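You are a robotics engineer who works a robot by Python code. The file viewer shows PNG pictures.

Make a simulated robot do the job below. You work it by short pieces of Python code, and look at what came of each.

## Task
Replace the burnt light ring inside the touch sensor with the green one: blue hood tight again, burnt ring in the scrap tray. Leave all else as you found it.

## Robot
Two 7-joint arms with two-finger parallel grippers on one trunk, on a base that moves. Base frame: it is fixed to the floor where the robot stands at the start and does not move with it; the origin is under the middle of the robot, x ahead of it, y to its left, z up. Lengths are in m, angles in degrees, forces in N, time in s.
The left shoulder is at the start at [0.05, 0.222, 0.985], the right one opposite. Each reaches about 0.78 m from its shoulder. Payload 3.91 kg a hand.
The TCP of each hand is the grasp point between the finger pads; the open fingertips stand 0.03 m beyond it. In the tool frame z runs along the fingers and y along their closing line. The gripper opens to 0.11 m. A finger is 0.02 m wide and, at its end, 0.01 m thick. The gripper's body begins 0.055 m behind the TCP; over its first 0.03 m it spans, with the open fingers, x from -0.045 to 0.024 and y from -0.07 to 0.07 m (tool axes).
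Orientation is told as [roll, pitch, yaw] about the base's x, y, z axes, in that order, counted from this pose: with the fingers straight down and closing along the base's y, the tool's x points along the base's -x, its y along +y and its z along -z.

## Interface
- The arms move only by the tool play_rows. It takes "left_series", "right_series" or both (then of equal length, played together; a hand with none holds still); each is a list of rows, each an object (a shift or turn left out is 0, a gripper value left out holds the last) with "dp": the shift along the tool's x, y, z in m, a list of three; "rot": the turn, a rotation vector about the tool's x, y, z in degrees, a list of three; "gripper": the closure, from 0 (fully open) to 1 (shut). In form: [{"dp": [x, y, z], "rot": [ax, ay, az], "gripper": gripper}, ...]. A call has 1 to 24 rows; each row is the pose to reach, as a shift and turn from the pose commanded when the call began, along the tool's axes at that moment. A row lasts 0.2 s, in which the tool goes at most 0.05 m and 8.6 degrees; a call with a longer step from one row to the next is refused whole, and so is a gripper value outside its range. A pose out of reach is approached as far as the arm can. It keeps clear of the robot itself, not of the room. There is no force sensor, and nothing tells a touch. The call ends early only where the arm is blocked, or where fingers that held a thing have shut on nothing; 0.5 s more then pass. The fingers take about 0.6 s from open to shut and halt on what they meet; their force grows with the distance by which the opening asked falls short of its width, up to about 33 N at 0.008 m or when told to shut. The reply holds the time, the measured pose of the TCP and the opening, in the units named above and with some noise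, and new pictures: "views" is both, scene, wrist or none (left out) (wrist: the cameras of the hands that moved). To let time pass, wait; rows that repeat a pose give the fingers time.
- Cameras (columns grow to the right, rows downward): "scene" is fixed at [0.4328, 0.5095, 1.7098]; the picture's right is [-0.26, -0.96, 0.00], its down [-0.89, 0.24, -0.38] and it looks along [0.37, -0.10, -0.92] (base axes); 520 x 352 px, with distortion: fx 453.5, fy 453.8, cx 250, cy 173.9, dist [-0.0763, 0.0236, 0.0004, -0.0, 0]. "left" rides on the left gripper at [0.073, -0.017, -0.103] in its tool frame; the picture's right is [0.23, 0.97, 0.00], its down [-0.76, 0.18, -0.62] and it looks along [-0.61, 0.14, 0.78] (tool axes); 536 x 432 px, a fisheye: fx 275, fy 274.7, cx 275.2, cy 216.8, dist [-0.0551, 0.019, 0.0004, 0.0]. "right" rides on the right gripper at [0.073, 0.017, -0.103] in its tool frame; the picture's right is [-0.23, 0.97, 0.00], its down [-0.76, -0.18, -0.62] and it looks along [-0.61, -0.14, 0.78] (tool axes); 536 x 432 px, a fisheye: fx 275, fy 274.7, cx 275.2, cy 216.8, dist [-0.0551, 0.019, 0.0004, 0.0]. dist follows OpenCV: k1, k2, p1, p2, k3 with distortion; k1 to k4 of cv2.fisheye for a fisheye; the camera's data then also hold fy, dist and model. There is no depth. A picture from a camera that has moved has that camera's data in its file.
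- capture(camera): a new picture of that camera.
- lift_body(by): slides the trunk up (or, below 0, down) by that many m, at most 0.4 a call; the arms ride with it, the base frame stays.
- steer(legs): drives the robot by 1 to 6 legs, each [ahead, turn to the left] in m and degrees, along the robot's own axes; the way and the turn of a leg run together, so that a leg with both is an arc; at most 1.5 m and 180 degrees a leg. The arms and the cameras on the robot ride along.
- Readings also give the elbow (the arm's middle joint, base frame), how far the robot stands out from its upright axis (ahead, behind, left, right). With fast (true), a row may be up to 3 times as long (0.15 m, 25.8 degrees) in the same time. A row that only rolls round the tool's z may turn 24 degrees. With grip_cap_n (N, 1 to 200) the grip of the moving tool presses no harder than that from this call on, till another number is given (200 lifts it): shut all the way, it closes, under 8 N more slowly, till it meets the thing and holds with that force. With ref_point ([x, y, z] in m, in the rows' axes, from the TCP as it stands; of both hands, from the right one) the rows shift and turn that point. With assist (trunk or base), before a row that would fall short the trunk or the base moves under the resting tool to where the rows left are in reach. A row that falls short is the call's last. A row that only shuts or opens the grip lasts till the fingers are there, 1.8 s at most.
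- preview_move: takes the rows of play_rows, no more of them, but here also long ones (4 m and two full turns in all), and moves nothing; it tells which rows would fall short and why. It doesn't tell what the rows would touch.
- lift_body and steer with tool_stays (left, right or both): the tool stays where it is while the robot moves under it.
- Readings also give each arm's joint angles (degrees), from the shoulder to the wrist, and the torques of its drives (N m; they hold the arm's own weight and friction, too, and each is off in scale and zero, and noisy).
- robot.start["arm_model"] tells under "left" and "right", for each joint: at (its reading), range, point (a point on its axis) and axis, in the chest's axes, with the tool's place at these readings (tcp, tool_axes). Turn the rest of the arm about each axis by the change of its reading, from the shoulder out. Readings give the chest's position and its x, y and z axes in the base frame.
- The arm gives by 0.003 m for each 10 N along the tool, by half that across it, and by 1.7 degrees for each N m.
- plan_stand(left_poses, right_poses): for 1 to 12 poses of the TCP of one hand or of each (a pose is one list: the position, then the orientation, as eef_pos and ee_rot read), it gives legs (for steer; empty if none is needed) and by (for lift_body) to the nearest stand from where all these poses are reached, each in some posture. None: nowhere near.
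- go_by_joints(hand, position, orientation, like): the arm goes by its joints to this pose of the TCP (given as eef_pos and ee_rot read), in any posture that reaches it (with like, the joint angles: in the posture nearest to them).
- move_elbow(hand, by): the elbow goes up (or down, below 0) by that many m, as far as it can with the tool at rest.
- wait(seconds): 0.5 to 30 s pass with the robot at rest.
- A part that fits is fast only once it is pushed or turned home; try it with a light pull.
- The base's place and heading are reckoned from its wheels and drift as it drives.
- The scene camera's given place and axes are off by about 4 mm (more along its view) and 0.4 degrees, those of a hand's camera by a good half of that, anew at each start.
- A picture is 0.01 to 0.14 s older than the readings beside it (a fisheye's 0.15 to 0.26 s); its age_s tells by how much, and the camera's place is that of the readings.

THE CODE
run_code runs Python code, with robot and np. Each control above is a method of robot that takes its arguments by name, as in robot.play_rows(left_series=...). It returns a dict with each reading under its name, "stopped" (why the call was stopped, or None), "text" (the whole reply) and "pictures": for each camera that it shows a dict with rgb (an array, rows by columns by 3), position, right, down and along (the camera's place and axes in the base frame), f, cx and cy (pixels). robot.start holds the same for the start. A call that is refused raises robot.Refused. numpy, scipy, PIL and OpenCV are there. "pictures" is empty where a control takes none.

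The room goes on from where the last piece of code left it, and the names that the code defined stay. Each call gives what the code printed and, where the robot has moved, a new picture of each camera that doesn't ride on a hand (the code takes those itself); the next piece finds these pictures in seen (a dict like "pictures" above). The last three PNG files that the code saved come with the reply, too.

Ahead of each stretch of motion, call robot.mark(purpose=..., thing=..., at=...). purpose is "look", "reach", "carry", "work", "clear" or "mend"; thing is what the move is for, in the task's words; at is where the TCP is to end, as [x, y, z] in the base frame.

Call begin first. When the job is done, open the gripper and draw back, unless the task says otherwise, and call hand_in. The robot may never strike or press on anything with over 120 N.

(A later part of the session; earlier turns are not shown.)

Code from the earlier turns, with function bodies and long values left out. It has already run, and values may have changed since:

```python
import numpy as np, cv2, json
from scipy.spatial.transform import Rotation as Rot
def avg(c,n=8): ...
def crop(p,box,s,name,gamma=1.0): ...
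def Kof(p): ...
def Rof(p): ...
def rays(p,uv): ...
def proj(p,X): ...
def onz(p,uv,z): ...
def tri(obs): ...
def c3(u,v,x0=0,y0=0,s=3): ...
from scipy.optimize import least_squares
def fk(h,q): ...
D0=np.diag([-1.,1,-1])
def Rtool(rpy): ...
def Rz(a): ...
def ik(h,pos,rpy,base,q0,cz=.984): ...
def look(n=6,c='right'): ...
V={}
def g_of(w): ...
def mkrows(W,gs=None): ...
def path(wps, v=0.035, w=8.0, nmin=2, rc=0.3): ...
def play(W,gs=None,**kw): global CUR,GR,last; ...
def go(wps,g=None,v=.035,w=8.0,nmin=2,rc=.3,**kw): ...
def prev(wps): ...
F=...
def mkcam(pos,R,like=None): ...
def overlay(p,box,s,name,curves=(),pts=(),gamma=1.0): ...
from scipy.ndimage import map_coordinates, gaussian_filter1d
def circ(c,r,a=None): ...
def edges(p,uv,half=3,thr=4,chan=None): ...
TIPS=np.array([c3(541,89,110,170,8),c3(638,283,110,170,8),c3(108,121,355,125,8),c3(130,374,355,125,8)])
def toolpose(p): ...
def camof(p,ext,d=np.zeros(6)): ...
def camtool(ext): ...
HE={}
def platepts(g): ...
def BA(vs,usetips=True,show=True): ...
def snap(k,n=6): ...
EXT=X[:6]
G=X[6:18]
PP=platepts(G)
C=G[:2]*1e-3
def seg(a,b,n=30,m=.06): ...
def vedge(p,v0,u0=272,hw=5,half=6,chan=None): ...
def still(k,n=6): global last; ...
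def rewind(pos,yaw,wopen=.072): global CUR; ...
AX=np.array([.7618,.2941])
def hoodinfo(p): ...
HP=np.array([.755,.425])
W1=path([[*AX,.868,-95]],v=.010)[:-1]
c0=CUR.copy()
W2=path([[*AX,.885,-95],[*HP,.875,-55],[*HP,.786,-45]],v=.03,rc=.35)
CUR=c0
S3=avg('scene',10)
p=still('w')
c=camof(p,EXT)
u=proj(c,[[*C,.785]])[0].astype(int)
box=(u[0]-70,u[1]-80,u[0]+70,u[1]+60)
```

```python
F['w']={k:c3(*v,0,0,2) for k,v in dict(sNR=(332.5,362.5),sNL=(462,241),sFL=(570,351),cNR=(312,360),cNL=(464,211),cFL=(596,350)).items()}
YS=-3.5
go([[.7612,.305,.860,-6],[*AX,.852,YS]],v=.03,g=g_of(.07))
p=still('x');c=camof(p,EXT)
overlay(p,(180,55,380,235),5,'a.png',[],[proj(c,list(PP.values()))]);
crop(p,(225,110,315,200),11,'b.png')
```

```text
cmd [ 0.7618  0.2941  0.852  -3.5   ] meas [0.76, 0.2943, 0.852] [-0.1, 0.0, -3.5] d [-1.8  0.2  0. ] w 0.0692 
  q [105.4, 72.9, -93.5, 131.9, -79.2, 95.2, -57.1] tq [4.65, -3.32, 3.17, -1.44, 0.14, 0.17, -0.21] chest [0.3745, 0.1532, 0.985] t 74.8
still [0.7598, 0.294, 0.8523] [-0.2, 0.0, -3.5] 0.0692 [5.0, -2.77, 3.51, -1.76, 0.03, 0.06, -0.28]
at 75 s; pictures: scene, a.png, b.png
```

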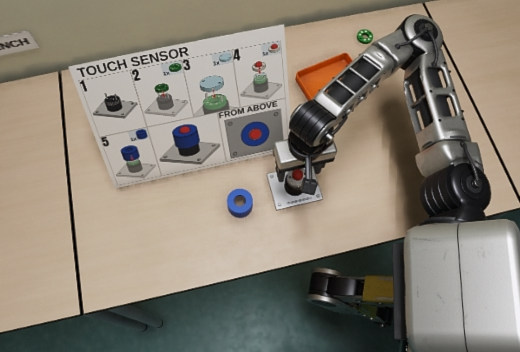

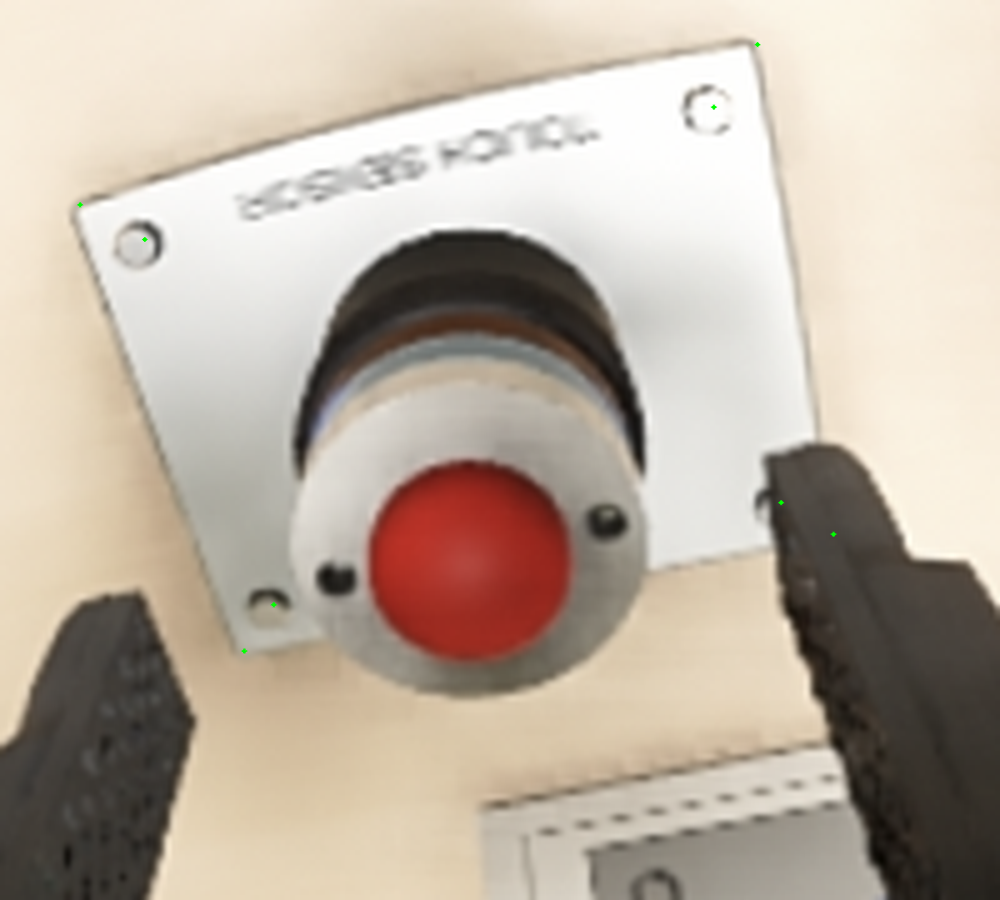

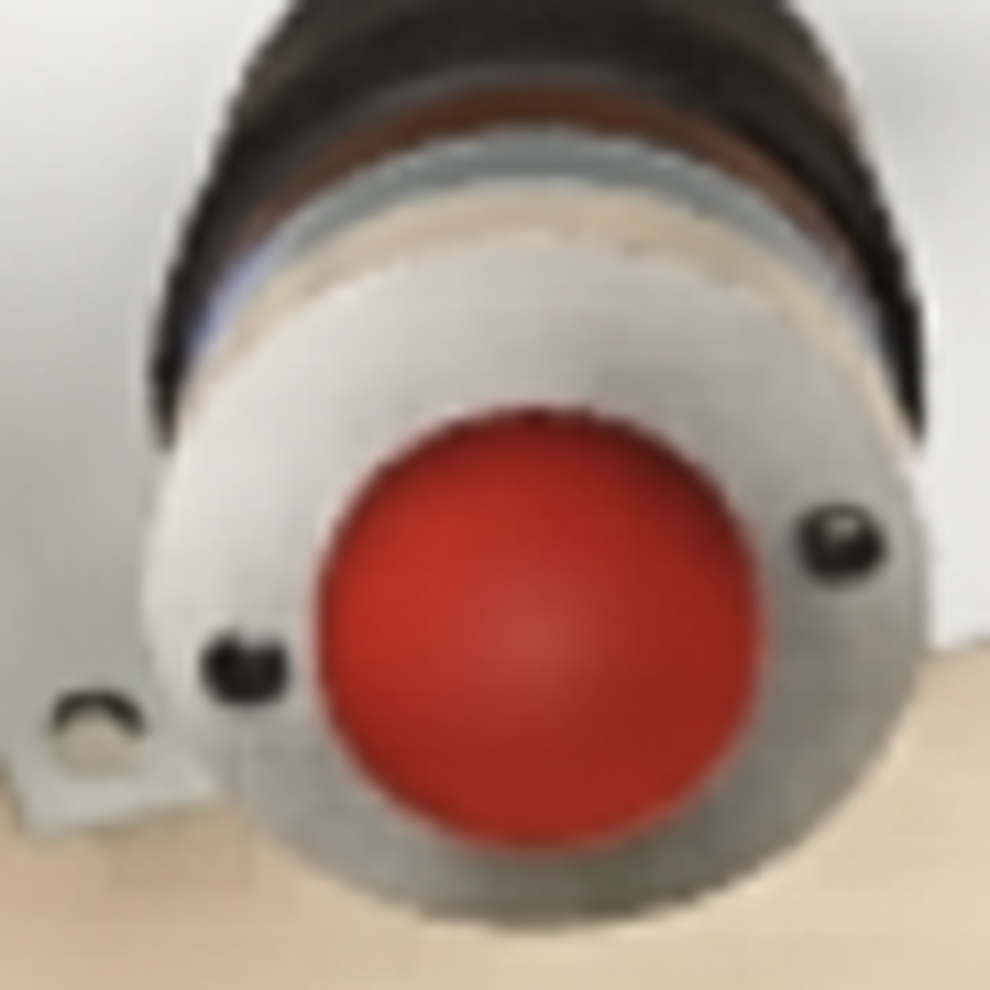

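```python
F['x']={k:c3(*v,180,55,5) for k,v in dict(sNR=(138.5,244),sNL=(708,110),sFR=(268,609),cNR=(75,210),cNL=(753,43),cFR=(238,653)).items()}
F['h']={k:c3(*v,160,40,4) for k,v in dict(sNR=(122,358),sNL=(638,151),cNR=(58,334),cNL=(673,78)).items()}
for v in 'ef': HE[v]=edges(V[v],proj(camof(V[v],EXT),circ(np.r_[G[:2],G[8]]*1e-3,G[9]*1e-3)),3,3)
LAG=dict(b=.5,c=1,d=.3,e=.5,g=.5,h=3)
def BA(vs,usetips=True,show=True):
    def res(x):
        ext=x[:6];g=x[6:18];o=[ext[:3]/2.,ext[3:]/.25]; PP=platepts(g)
        if usetips: o+=[(proj(camtool(ext),np.array([[sx*g[10],y,g[11]] for y in(-55,55) for sx in (1,-1)])*1e-3)-TIPS).ravel()/.5]
        o+=[[(g[11]-30)/.4,(g[10]-9.5)/1]]
        for i,v in enumerate(vs):
            d=x[18+6*i:24+6*i]; c=camof(V[v],ext,d); o+=[d[:3]/.6,d[3:5]/.1,[d[5]/LAG.get(v,.12)]]
            for k,uv in F[v].items():
                if k in PP: o.append((proj(c,PP[k])[0]-uv)/(.3 if k[0]=='s' else .5))
            if v in HE:
                q=onz(c,HE[v],g[8]*1e-3); dist=np.linalg.norm(q-c['position'],axis=1)
                o.append((np.linalg.norm(q[:,:2]*1e3-g[:2],axis=1)-g[9])/(dist/.275)/1.2)
            if v in 'fghi':
                t,R=V[v]['tp']; o.append([(R.T@(np.r_[g[:2],800]-t*1e3-d[:3]))[1]/.15])
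        return np.concatenate(o)
    x0=np.r_[EXT,G,np.zeros(6*len(vs))]
    s=least_squares(res,x0,loss='soft_l1',f_scale=2); sd=np.sqrt(np.diag(np.linalg.inv(s.jac.T@s.jac)))
    if show:
        print('cost',s.cost,'\next',s.x[:6].round(2),sd[:6].round(2),'\ng',s.x[6:18].round(2),sd[6:18].round(2)); print(s.x[18:].reshape(-1,6).round(2))
    return s.x
VS='abcdefghiwx';X=BA(VS);EXT=X[:6];G=X[6:18];PP=platepts(G);C=G[:2]*1e-3
CAM={v:camof(V[v],EXT,X[18+6*i:24+6*i]) for i,v in enumerate(VS)}
for i,v in enumerate(VS[1:],1): print(v,((V[v]['tp'][0]-V[v]['cmd'][:3])*1e3+X[18+6*i:21+6*i]).round(2))
hx=[c3(245,669,225,110,11),c3(840,544,225,110,11)]
print(tri([(CAM['x'],hx[1]),(CAM['w'],c3(567,626,144,121,7))]))
for z in [.807,.809,.811]: q=onz(CAM['x'],hx,z);print(z,q.mean(0),np.linalg.norm(q[1]-q[0]),np.degrees(np.arctan2(*(q[1]-q[0])[1::-1]))-90)
zs=[.785,.793,.801,.809]
overlay(V['x'],(225,110,315,200),11,'a.png',[proj(CAM['x'],circ(np.r_[C,z],.021)) for z in zs]);
overlay(V['w'],(185,160,265,250),11,'b.png',[proj(CAM['w'],circ(np.r_[C,z],.021)) for z in zs]);
```

```text
cost 95.51147977358578 
ext [-0.37  1.87  0.88 -0.06 -0.1   0.13] [0.37 0.28 0.56 0.07 0.11 0.13] 
g [761.34 295.62 745.28  -3.35  43.47  53.44   8.71   1.88 812.78  27.71
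   9.68  29.97] [0.21 0.22 0.71 0.15 0.13 0.16 0.07 0.23 0.61 0.09 0.2  0.39]
[[-0.02 -0.5   0.04 -0.03 -0.   -0.08]
 [ 0.2   0.45 -0.69 -0.01 -0.06  0.37]
 [-0.12 -0.47  0.47  0.02  0.08  0.04]
 [ 0.09  0.5   0.05 -0.01 -0.01  0.07]
 [-0.01 -0.17  0.81 -0.02 -0.01  0.21]
 [-0.12  0.09  0.4  -0.01 -0.02 -0.  ]
 [-0.25  0.44  0.   -0.05 -0.05  0.04]
 [ 0.2  -0.17 -0.41  0.03 -0.02 -2.04]
 [ 0.23 -0.74 -0.3  -0.01 -0.   -0.04]
 [-0.39 -0.08  0.15 -0.01  0.01 -0.01]
 [ 0.17  0.61 -0.49  0.04 -0.01  0.02]]
b [-0.63  1.22 -0.09]
c [ 0.01  1.88 -0.09]
d [-0.19  1.08 -0.57]
e [-0.48  0.48  0.09]
f [-0.03  1.17 -0.48]
g [ 0.22  1.34 -0.77]
h [-0.14  1.32 -1.5 ]
i [-0.05  1.18 -2.71]
w [-1.43  2.    0.68]
x [-1.26  1.28 -0.08]
(array([0.7624, 0.3123, 0.8099]), [array([0. , 0.1]), array([-0. , -0.1])])
0.807 [0.7628 0.2954 0.807 ] 0.03360404875406826 -3.3338186906860727
0.809 [0.7618 0.2957 0.809 ] 0.03314689092185806 -3.3338186906863143
0.811 [0.7608 0.2961 0.811 ] 0.03268973308964785 -3.3338186906861864
at 75 s; pictures: a.png, b.png
```

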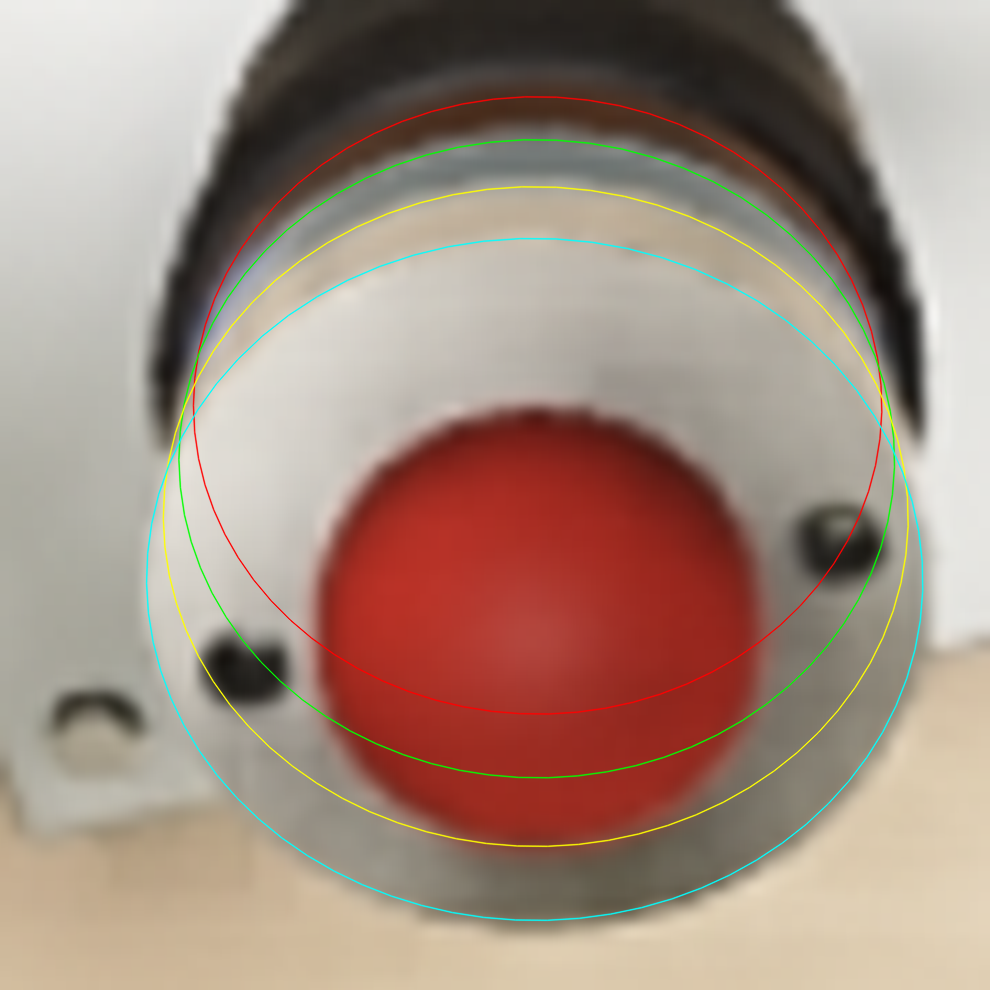

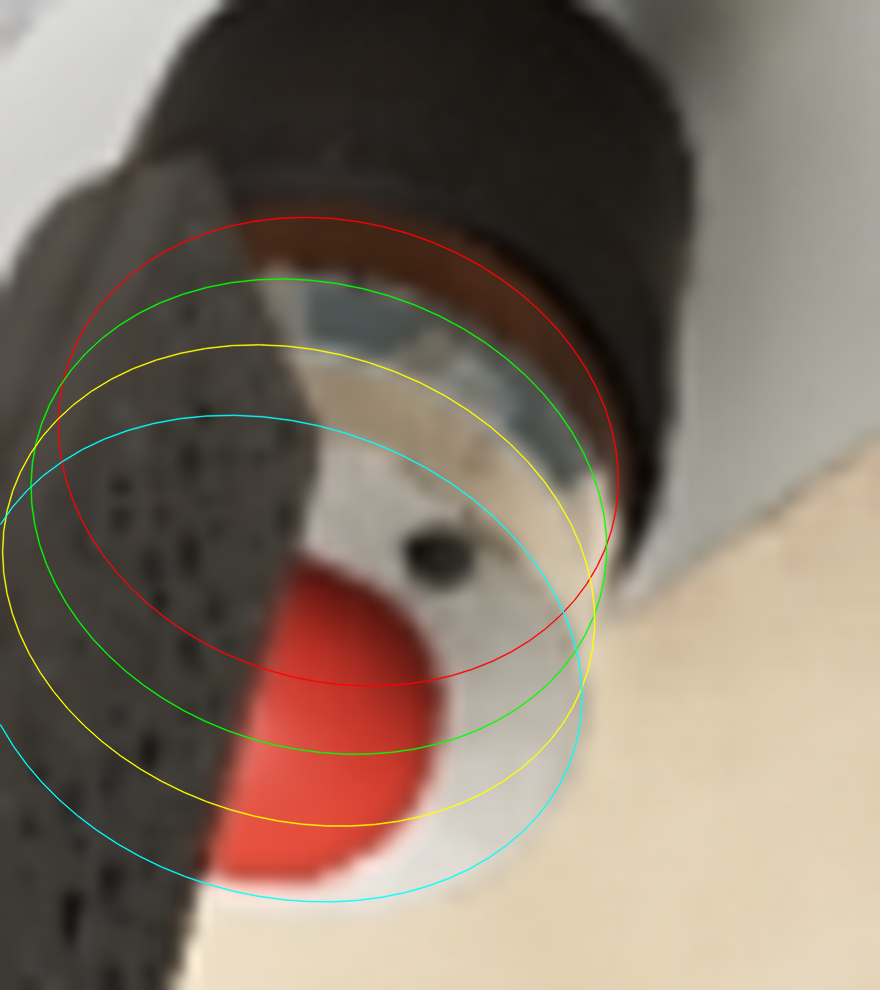

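```python
from scipy.ndimage import gaussian_filter
PY=G[3]; ZP=G[2]*1e-3
gx,gy=np.meshgrid(np.arange(-48,8,.5),np.arange(-58,58,.5)); gx=gx.ravel();gy=gy.ravel()
sr=np.hypot(gx+(G[4]-G[6]),np.abs(gy)-(G[5]-G[6]))
m_edge=((np.abs(gx+G[4])<2.5)&(np.abs(gy)<G[5]+2.5))|((np.abs(np.abs(gy)-G[5])<2.5)&(gx>-G[4]-2.5)&(gx<0))
m_scr=sr<5.5; m_foot=(np.abs(np.hypot(gx,gy)-22.8)<2)&(gx<-15); m_txt=(gx>-40)&(gx<-29)&(np.abs(gy)<31)
mm=m_edge|m_scr|m_foot|m_txt
PPTS=(np.c_[gx,gy,np.where(m_scr,1.2,0)][mm]@Rz(PY).T+G[:3])*1e-3
def dog(p):
    if 'dog' not in p:
        l=np.log(p['f32'].mean(2)+30); d=gaussian_filter(l,.9)-gaussian_filter(l,2.5)
        p['dog']=d/np.sqrt(gaussian_filter(d*d,4)+.012**2)
    return p['dog']
def samp(im,uv): return map_coordinates(im,[uv[:,1],uv[:,0]],order=1,mode='nearest')
def locate(p,ref=None,show=True):
    ref=ref or V['x']; a=samp(dog(ref),proj(ref['cam'],PPTS)); camof(p,EXT); t,R=p['tp']; im=dog(p)
    e=Rot.from_matrix(R@D0).as_euler('xyz',degrees=True)
    R=Rtool([.4*e[0]+.6*-.08,.4*e[1]+.6*-.03,e[2]]); p['tp']=(t,R)
    def f(d): return samp(im,proj(camof(p,EXT,np.r_[d[:3],0,0,d[3]]),PPTS))-a
    best=min((least_squares(f,np.array(d0,float),loss='soft_l1',f_scale=.4,diff_step=None,x_scale=1) for d0 in [(0,0,0,0),(.7,.7,0,0),(-.7,-.7,0,0)]),key=lambda s:s.cost)
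    d=np.r_[best.x[:3],0,0,best.x[3]]; p['cam']=camof(p,EXT,d); p['T']=t+d[:3]*1e-3; p['Rt']=Rz(d[5])@R
    p['yaw']=Rot.from_matrix(p['Rt']@D0).as_euler('xyz',degrees=True)[2]
    if show: print('TCP-axis mm',((p['T'][:2]-C)*1e3).round(2),'z',round(p['T'][2],5),'yaw',round(p['yaw'],2),'true-cmd',((p['T']-p['cmd'][:3])*1e3).round(2),'rms',np.sqrt(np.mean(best.fun**2)).round(2))
    return p['T']
V['x']['cam']=CAM['x']
def blob(p,uv,rad=6,dark=True):
    l=p['f32'].mean(2); uv=np.array(uv,float); yy,xx=np.mgrid[:l.shape[0],:l.shape[1]]
    for i in range(5):
        rr=np.hypot(xx-uv[0],yy-uv[1]); bg=np.median(l[(rr>rad-1)&(rr<rad+.5)]); lo=np.percentile(l[rr<rad],12)
        w=np.clip(((bg-l)/(bg-lo)-.3)/.4,0,1)*(rr<rad); uv=np.array([(w*xx).sum(),(w*yy).sum()])/w.sum()
    return uv
def holes3(z): return np.array([np.r_[C,z]+Rz(PY)@[0,s*.0165,0] for s in(-1,1)])
go([[.7623,.2943,.825,YS]],v=.012,g=g_of(.058))
p=still('y');locate(p)
hu=[blob(p,u) for u in proj(p['cam'],holes3(.8098))];print((onz(p['cam'],hu,.8098)-holes3(.8098))*1e3)
overlay(p,(180,55,380,255),5,'a.png',[proj(p['cam'],circ(np.r_[C,z],.0213)) for z in [.7925,.8098]],[proj(p['cam'],list(PP.values())),hu]);
```

```text
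cmd [ 0.7623  0.2943  0.825  -3.5   ] meas [0.7619, 0.2956, 0.8242] [-0.2, 0.0, -3.5] d [-0.4  1.3 -0.8] w 0.0581 
  q [101.5, 73.3, -95.6, 132.5, -83.8, 91.9, -57.3] tq [5.78, -1.37, 3.44, -1.61, 0.17, 0.09, -0.35] chest [0.3745, 0.1532, 0.985] t 76.4
still [0.7621, 0.2956, 0.8246] [-0.2, 0.0, -3.5] 0.0581 [5.74, -1.61, 3.35, -1.45, 0.07, 0.04, -0.15]
TCP-axis mm [0.6  0.37] z 0.82508 yaw -3.57 true-cmd [-0.36  1.69  0.08] rms 0.36
[[ 0.6712  0.1008  0.    ]
 [ 0.3012 -0.1516  0.    ]]
at 77 s; pictures: scene, a.png
```

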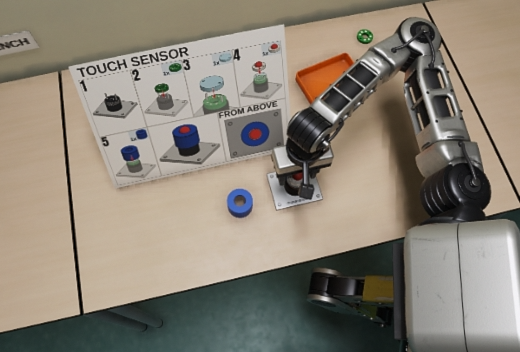

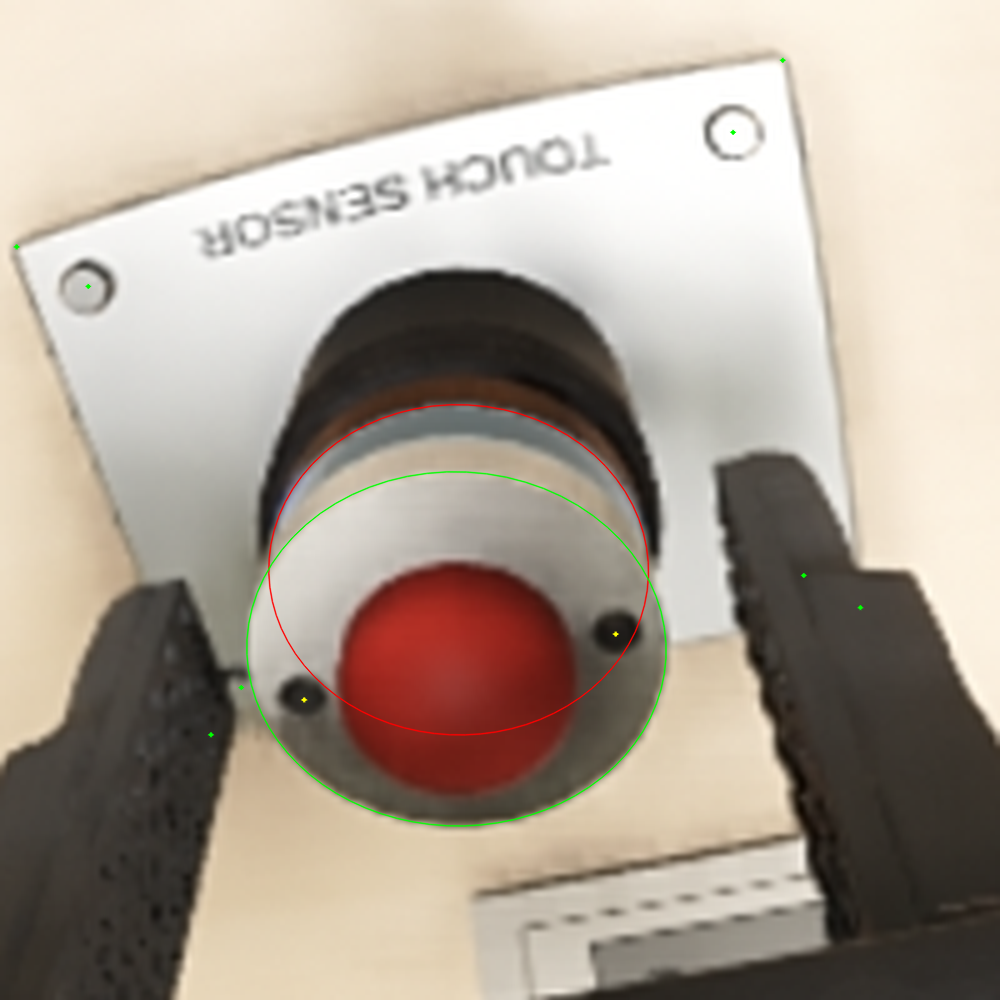

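```python
def fitcirc(p,cam,c0,r0,half=2.5,thr=3,ang=None,chan=None,fixr=False,it=2):
    c=np.array(c0,float); r=r0
    for i in range(it):
        e=edges(p,proj(cam,circ(c,r,ang)),half if i==0 else min(half,1.5),thr,chan); q=onz(cam,e,c[2])[:,:2]*1e3
        s=least_squares(lambda x:np.r_[np.linalg.norm(q-x[:2],axis=1)-(r0*1e3 if fixr else x[2]),(x[2]-r0*1e3)*.01],np.r_[c[:2],r]*1e3,loss='cauchy',f_scale=.12)
        c[:2]=s.x[:2]*1e-3; r=s.x[2]*1e-3
    return c,r,e
def part(p,ztop,cam=None,c0=None,yaw=None,show=True,chan=None):
    cam=cam or p['cam']; c0=C if c0 is None else c0; yaw=PY if yaw is None else yaw
    hs=[fitcirc(p,cam,np.r_[c0[:2],ztop]+Rz(yaw)@[0,s*.0165,0],.0023,chan=chan) for s in(-1,1)]
    a,b=hs[0][0],hs[1][0]; m=(a+b)/2; y=np.degrees(np.arctan2(*(b-a)[1::-1]))-90
    if show: print('holes: mid-axis',((m[:2]-C)*1e3).round(2),'yaw',round(y,2),'span',round(np.linalg.norm(b-a)*1e3,2),'r',[round(h[1]*1e3,2) for h in hs],'px',proj(cam,[a,b]).round(2).ravel())
    return m,y,hs
for k in 'xy': part(V[k],.8098)
play([CUR],[1.0],grip_cap_n=18)
p=still('z');locate(p);m,y,hs=part(p,.8098)
overlay(p,(200,90,350,240),6.5,'a.png',[proj(p['cam'],circ(np.r_[C,z],.0213)) for z in [.7925,.8098]]+[proj(p['cam'],circ(h[0],h[1])) for h in hs]);
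```

```text
holes: mid-axis [0.04 0.23] yaw -3.05 span 33.05 r [np.float64(2.36), np.float64(2.4)] px [246.73 170.42 300.9  158.78]
holes: mid-axis [0.13 0.11] yaw -3.32 span 32.93 r [np.float64(2.45), np.float64(2.43)] px [240.08 193.65 302.99 180.92]
cmd [ 0.7623  0.2943  0.825  -3.5   ] meas [0.7621, 0.2957, 0.8246] [-0.2, 0.0, -3.5] d [-0.2  1.4 -0.4] w 0.0421 
  q [101.5, 73.4, -95.5, 132.5, -83.8, 91.9, -57.3] tq [5.17, -1.66, 3.79, -1.06, 0.12, 0.0, -0.24] chest [0.3745, 0.1532, 0.985] t 78.1
still [0.7621, 0.2956, 0.8246] [-0.2, 0.0, -3.5] 0.0421 [4.87, -1.68, 3.55, -1.38, -0.01, 0.11, -0.32]
TCP-axis mm [0.66 0.48] z 0.82521 yaw -3.58 true-cmd [-0.3   1.8   0.21] rms 0.36
holes: mid-axis [0.12 0.41] yaw -3.05 span 32.9 r [np.float64(2.49), np.float64(2.4)] px [240.48 193.43 303.25 180.43]
at 79 s; pictures: scene, a.png
```

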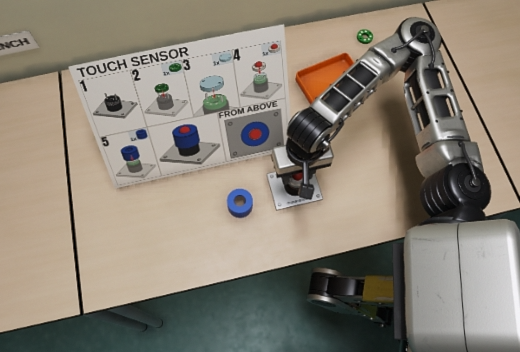

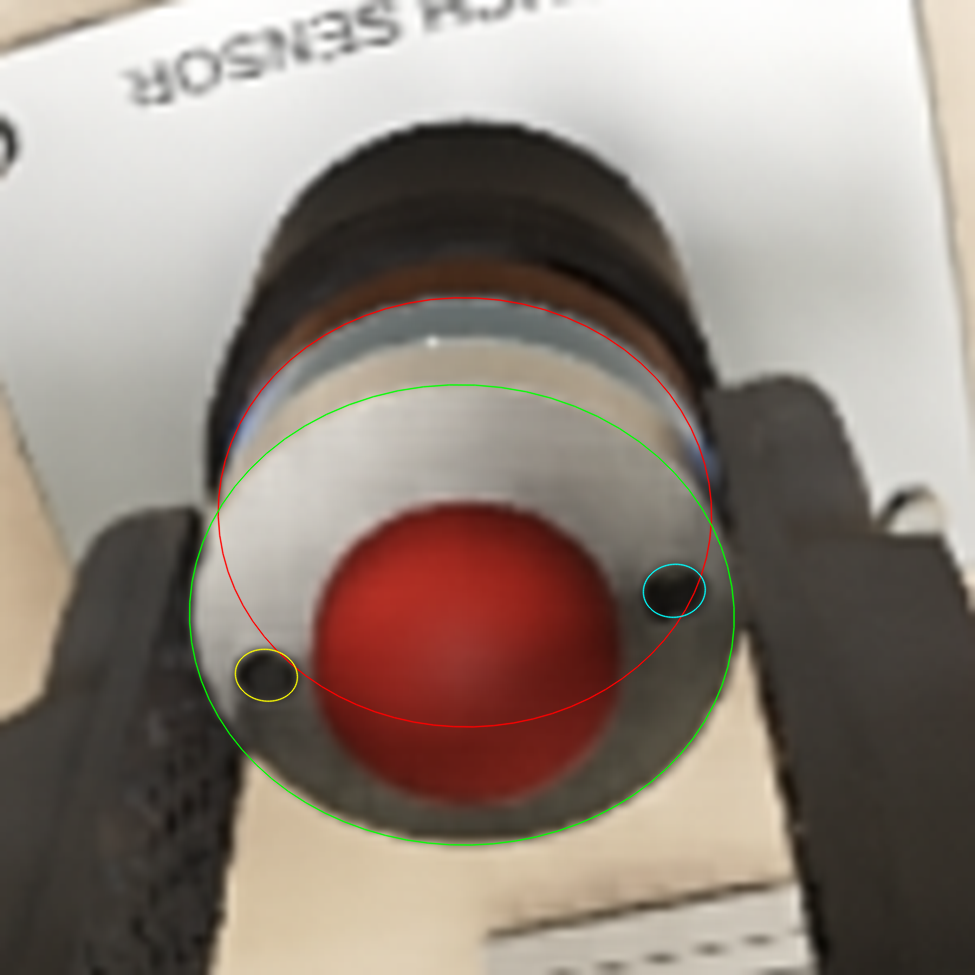

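```python
BP=np.array([.665,.345])
robot.mark(purpose='carry',thing='button and clear disc, to the table',at=[*BP,.772])
go([[.7623,.2941,.856,YS]],v=.006)
p=still('A');locate(p);part(p,.8098+p['T'][2]-V['z']['T'][2],c0=p['T'][:2]-[.0005,0])
crop(p,(200,70,350,240),6,'a.png')
S4=avg('scene',6);crop(S4,(255,140,335,220),12,'b.png')
```

```text
cmd [ 0.7623  0.2941  0.856  -3.5   ] meas [0.7626, 0.2951, 0.8566] [-0.2, 0.0, -3.5] d [0.3 1.  0.6] w 0.0421 
  q [104.8, 72.6, -92.0, 131.4, -78.6, 96.3, -57.1] tq [5.53, -3.36, 3.47, -1.29, 0.06, 0.14, -0.2] chest [0.3745, 0.1532, 0.985] t 80.3
still [0.7626, 0.2951, 0.8565] [-0.2, 0.0, -3.5] 0.0421 [5.26, -2.99, 3.21, -1.39, 0.05, 0.02, -0.23]
TCP-axis mm [0.09 0.62] z 0.85608 yaw -3.6 true-cmd [-0.88  2.14  0.08] rms 0.27
holes: mid-axis [-0.45  0.56] yaw -3.26 span 32.89 r [np.float64(2.43), np.float64(2.42)] px [240.45 193.34 303.26 180.52]
at 81 s; pictures: scene, a.png, b.png
```

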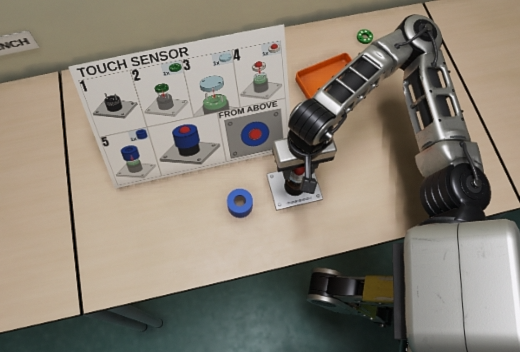

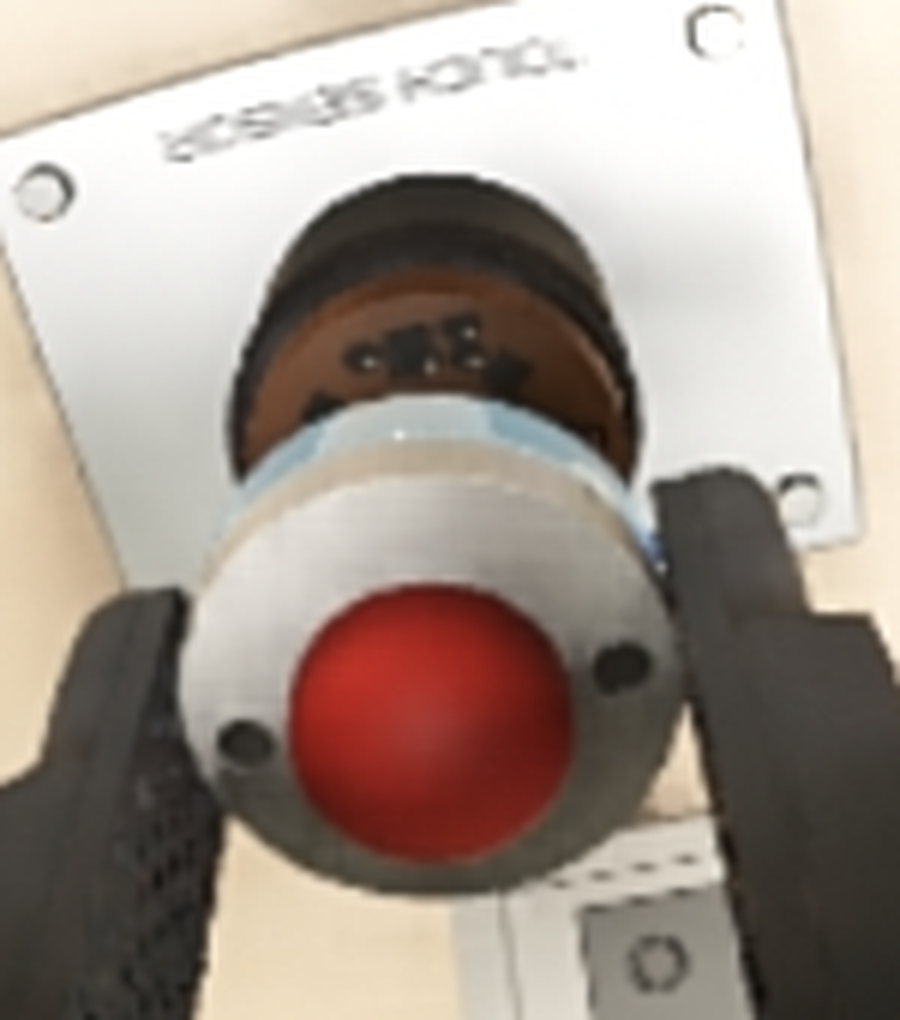

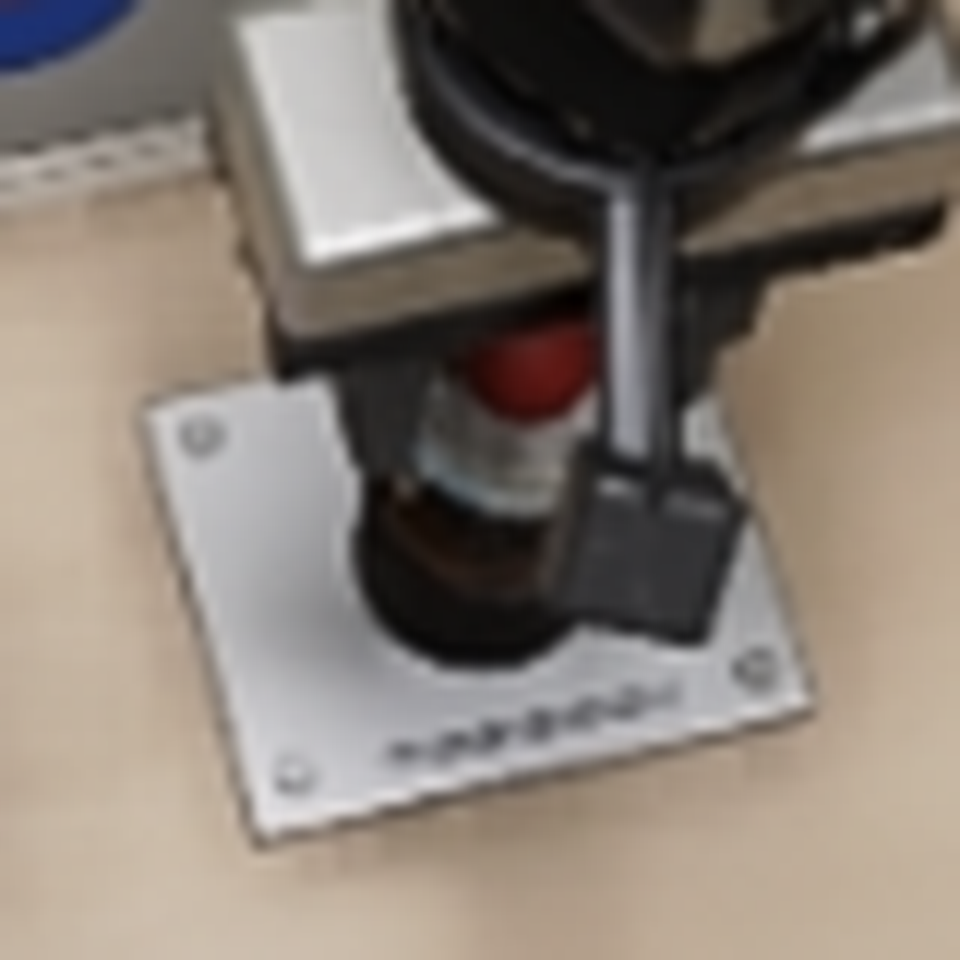

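```python
BP=np.array([.668,.350])
def chain(*parts):
    global CUR
    c0=CUR.copy(); out=[]
    for wps,kw in parts:
        W=path(wps,**kw); out.append(W); CUR=W[-1].copy()
    CUR=c0; return np.vstack(out)
play(chain(([[*BP,.858,YS],[*BP,.779,YS]],dict(v=.028,rc=.4)),([[*BP,.7712,YS]],dict(v=.004))))
p=still('B');ct=camtool(EXT)
def inhand(p,zt,**kw):
    # holes of the held part, in a frame with the TCP on the sensor's axis at z=0 and yaw 0
    R=Rtool([0,0,0]); cam=mkcam(np.r_[C,0]+R@ct['position'],R@Rof(ct)); return part(p,-zt,cam=cam,yaw=kw.pop('yaw',0),**kw)+(cam,)
for k in 'zAB': inhand(V[k],.0154,c0=C-[.0005,0])
crop(p,(200,70,350,240),6,'a.png')
```

```text
cmd [ 0.668   0.35    0.7712 -3.5   ] meas [0.6683, 0.3497, 0.771] [-0.2, 0.0, -3.5] d [ 0.3 -0.3 -0.2] w 0.0421 
  q [96.3, 49.4, -102.2, 131.6, -91.7, 81.9, -34.5] tq [7.12, -0.69, 3.17, -1.04, 0.05, -0.12, -0.22] chest [0.3745, 0.1532, 0.9845] t 83.1
still [0.6682, 0.3498, 0.7712] [-0.2, 0.0, -3.5] 0.0421 [7.32, -0.27, 3.45, -0.47, 0.08, 0.07, -0.33]
holes: mid-axis [-0.55 -0.07] yaw 0.46 span 32.88 r [np.float64(2.49), np.float64(2.39)] px [240.48 193.42 303.25 180.45]
holes: mid-axis [-0.55 -0.07] yaw 0.31 span 32.89 r [np.float64(2.44), np.float64(2.42)] px [240.44 193.35 303.26 180.51]
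holes: mid-axis [-0.54 -0.06] yaw 0.53 span 32.92 r [np.float64(2.51), np.float64(2.39)] px [240.46 193.47 303.29 180.42]
at 84 s; pictures: scene, a.png
```

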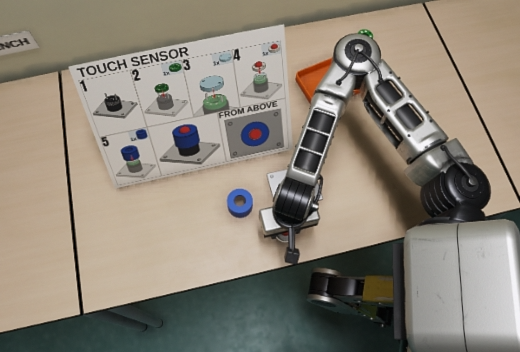

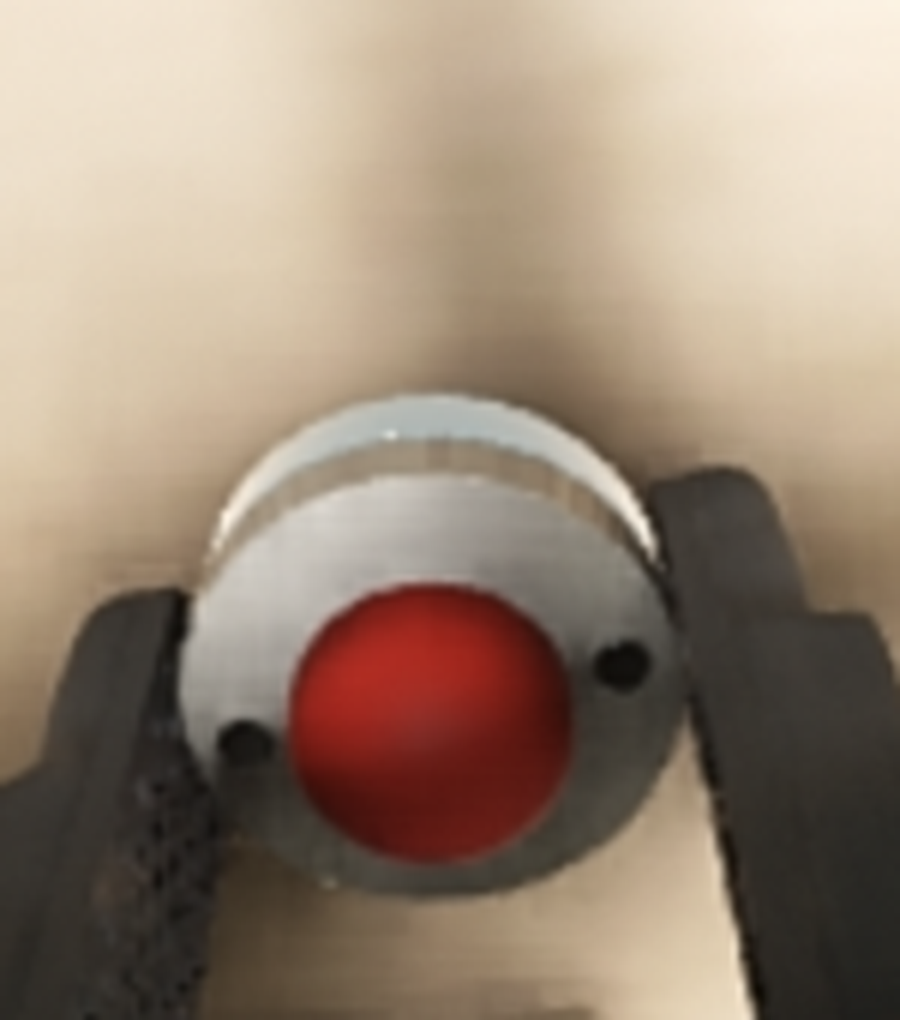

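```python
robot.mark(purpose='clear',thing='button and clear disc',at=[*BP,.82])
play([CUR,CUR],[g_of(.046),g_of(.058)])
p=snap('C');inhand(p,.0154,c0=C-[.0005,0])
crop(p,(200,70,350,240),6,'c.png')
robot.mark(purpose='reach',thing='burnt light ring',at=[.762,.294,.816])
go([[*BP,.85,YS],[.712,.324,.853,YS]],v=.03,rc=.4)
p=still('D');locate(p)
crop(p,(0,0,536,432),2,'a.png')
u=proj(p['cam'],[[*C,.795]])[0].astype(int);box=(u[0]-40,u[1]-40,u[0]+40,u[1]+40);print(box)
crop(p,box,12,'b.png',.7)
```

```text
cmd [ 0.668   0.35    0.7712 -3.5   ] meas [0.6682, 0.3498, 0.7713] [-0.2, 0.0, -3.5] d [ 0.2 -0.2  0.1] w 0.0579 
  q [96.3, 49.4, -102.1, 131.6, -91.7, 81.9, -34.5] tq [6.92, -0.47, 3.3, -0.74, 0.02, 0.05, -0.25] chest [0.3745, 0.1532, 0.9845] t 84.4
holes: mid-axis [-0.7  -0.12] yaw 0.41 span 32.85 r [np.float64(2.47), np.float64(2.39)] px [240.33 193.17 303.07 180.24]
cmd [ 0.712  0.324  0.853 -3.5  ] meas [0.7107, 0.3255, 0.8521] [-0.1, 0.0, -3.5] d [-1.3  1.5 -0.9] w 0.0579 
  q [106.5, 60.9, -94.6, 132.2, -77.4, 91.9, -45.2] tq [5.44, -3.42, 3.66, -1.72, 0.0, 0.05, -0.27] chest [0.3745, 0.1532, 0.9849] t 86.1
still [0.7106, 0.3257, 0.8518] [-0.2, 0.0, -3.5] 0.0579 [6.06, -3.1, 3.62, -1.51, 0.02, 0.06, -0.25]
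TCP-axis mm [-49.81  29.35] z 0.8519 yaw -3.63 true-cmd [-0.47  0.97 -1.1 ] rms 0.62
(np.int64(214), np.int64(181), np.int64(294), np.int64(261))
at 87 s; pictures: scene, c.png, a.png, b.png
```

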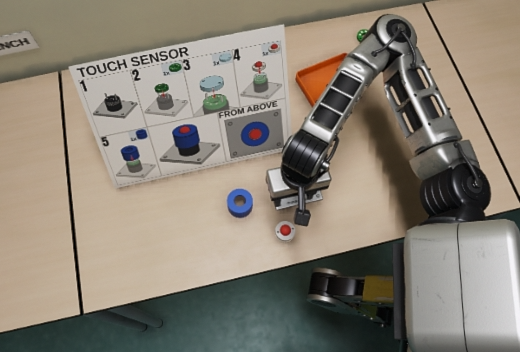

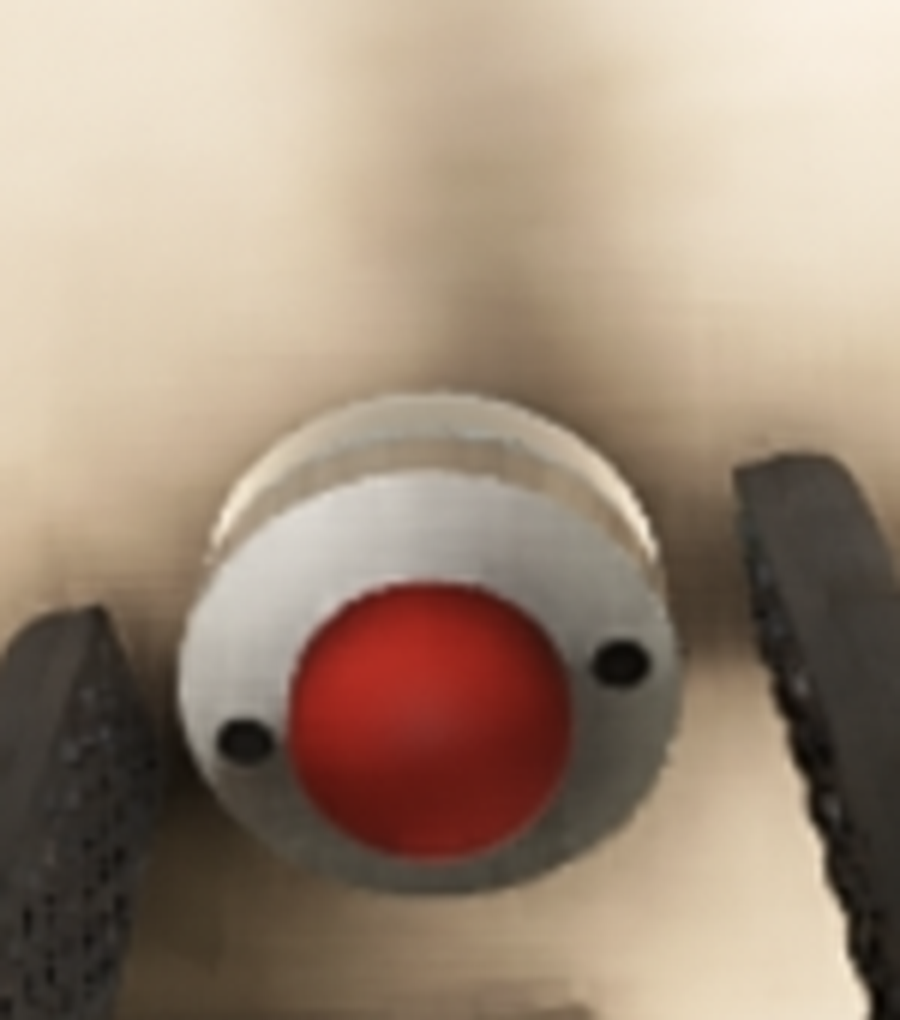

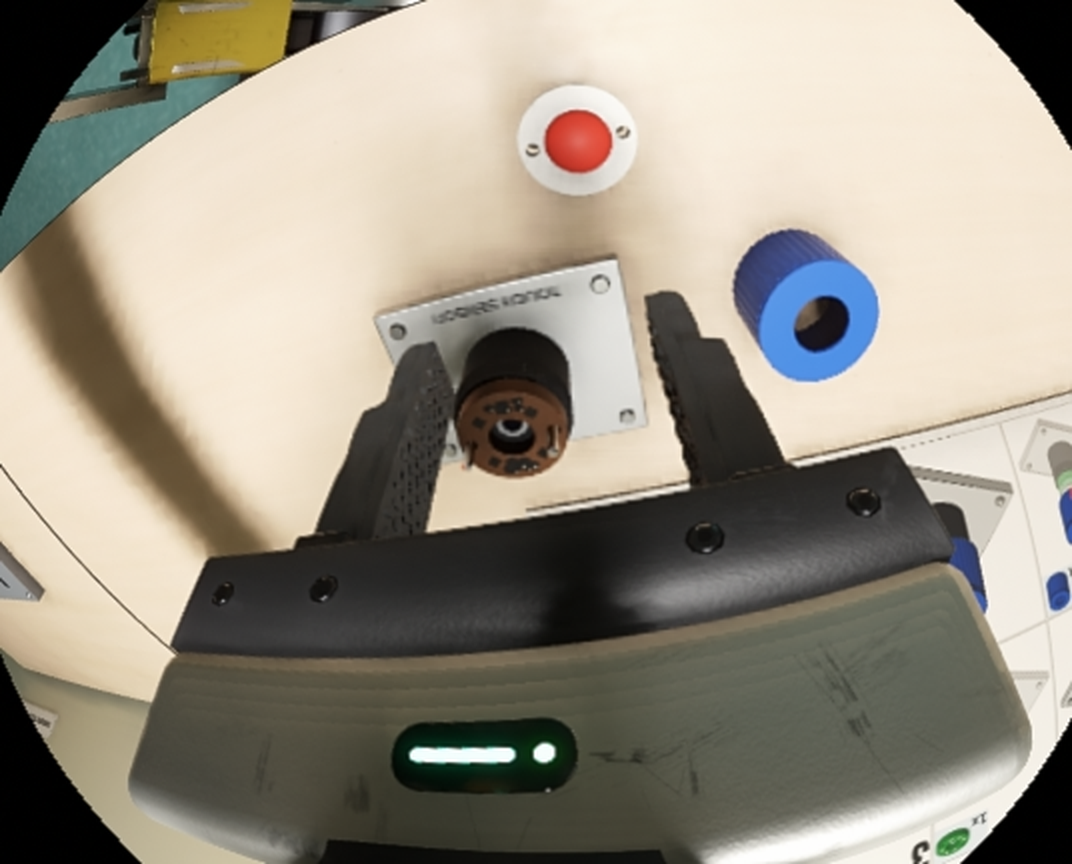

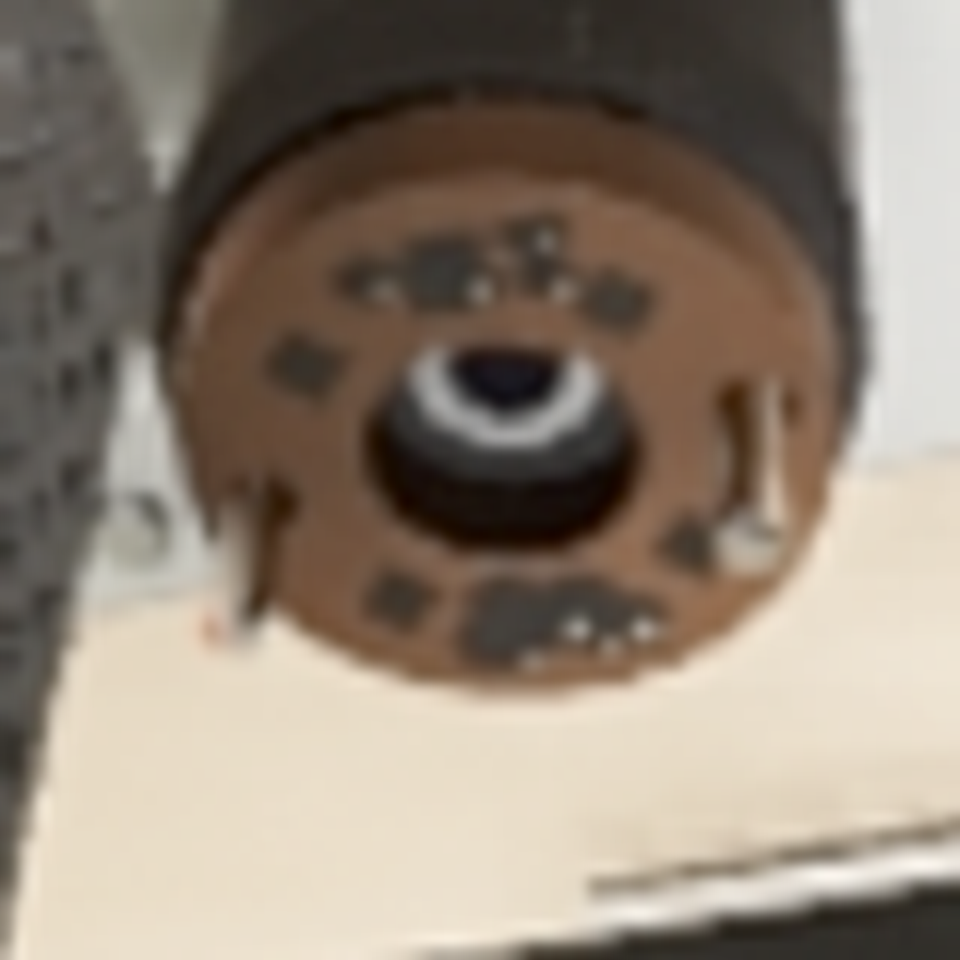

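```python
go([[.7618,.2940,.853,YS],[.7618,.2940,.816,YS]],v=.018,rc=.35)
p=still('E');locate(p,V['y'])
overlay(p,(200,90,350,240),6.5,'a.png',[proj(p['cam'],circ(np.r_[C,z],.0213)) for z in [.7838,.7925]],[proj(p['cam'],holes3(.7925)),proj(p['cam'],holes3(.807))],gamma=.7);
crop(p,(225,150,320,220),12,'b.png',.6)
```

```text
cmd [ 0.7618  0.294   0.816  -3.5   ] meas [0.7609, 0.2948, 0.8165] [-0.3, 0.0, -3.5] d [-0.9  0.8  0.5] w 0.0579 
  q [100.9, 73.5, -96.9, 133.0, -85.3, 90.6, -57.0] tq [5.33, -2.85, 3.37, -1.03, 0.09, 0.03, -0.21] chest [0.3745, 0.1532, 0.9849] t 88.1
still [0.7608, 0.2949, 0.8168] [-0.2, 0.0, -3.5] 0.0579 [5.86, -2.34, 3.81, -0.87, 0.07, 0.01, -0.22]
TCP-axis mm [-0.78 -0.62] z 0.81595 yaw -3.6 true-cmd [-1.24  1.   -0.05] rms 0.23
at 89 s; pictures: scene, a.png, b.png
```

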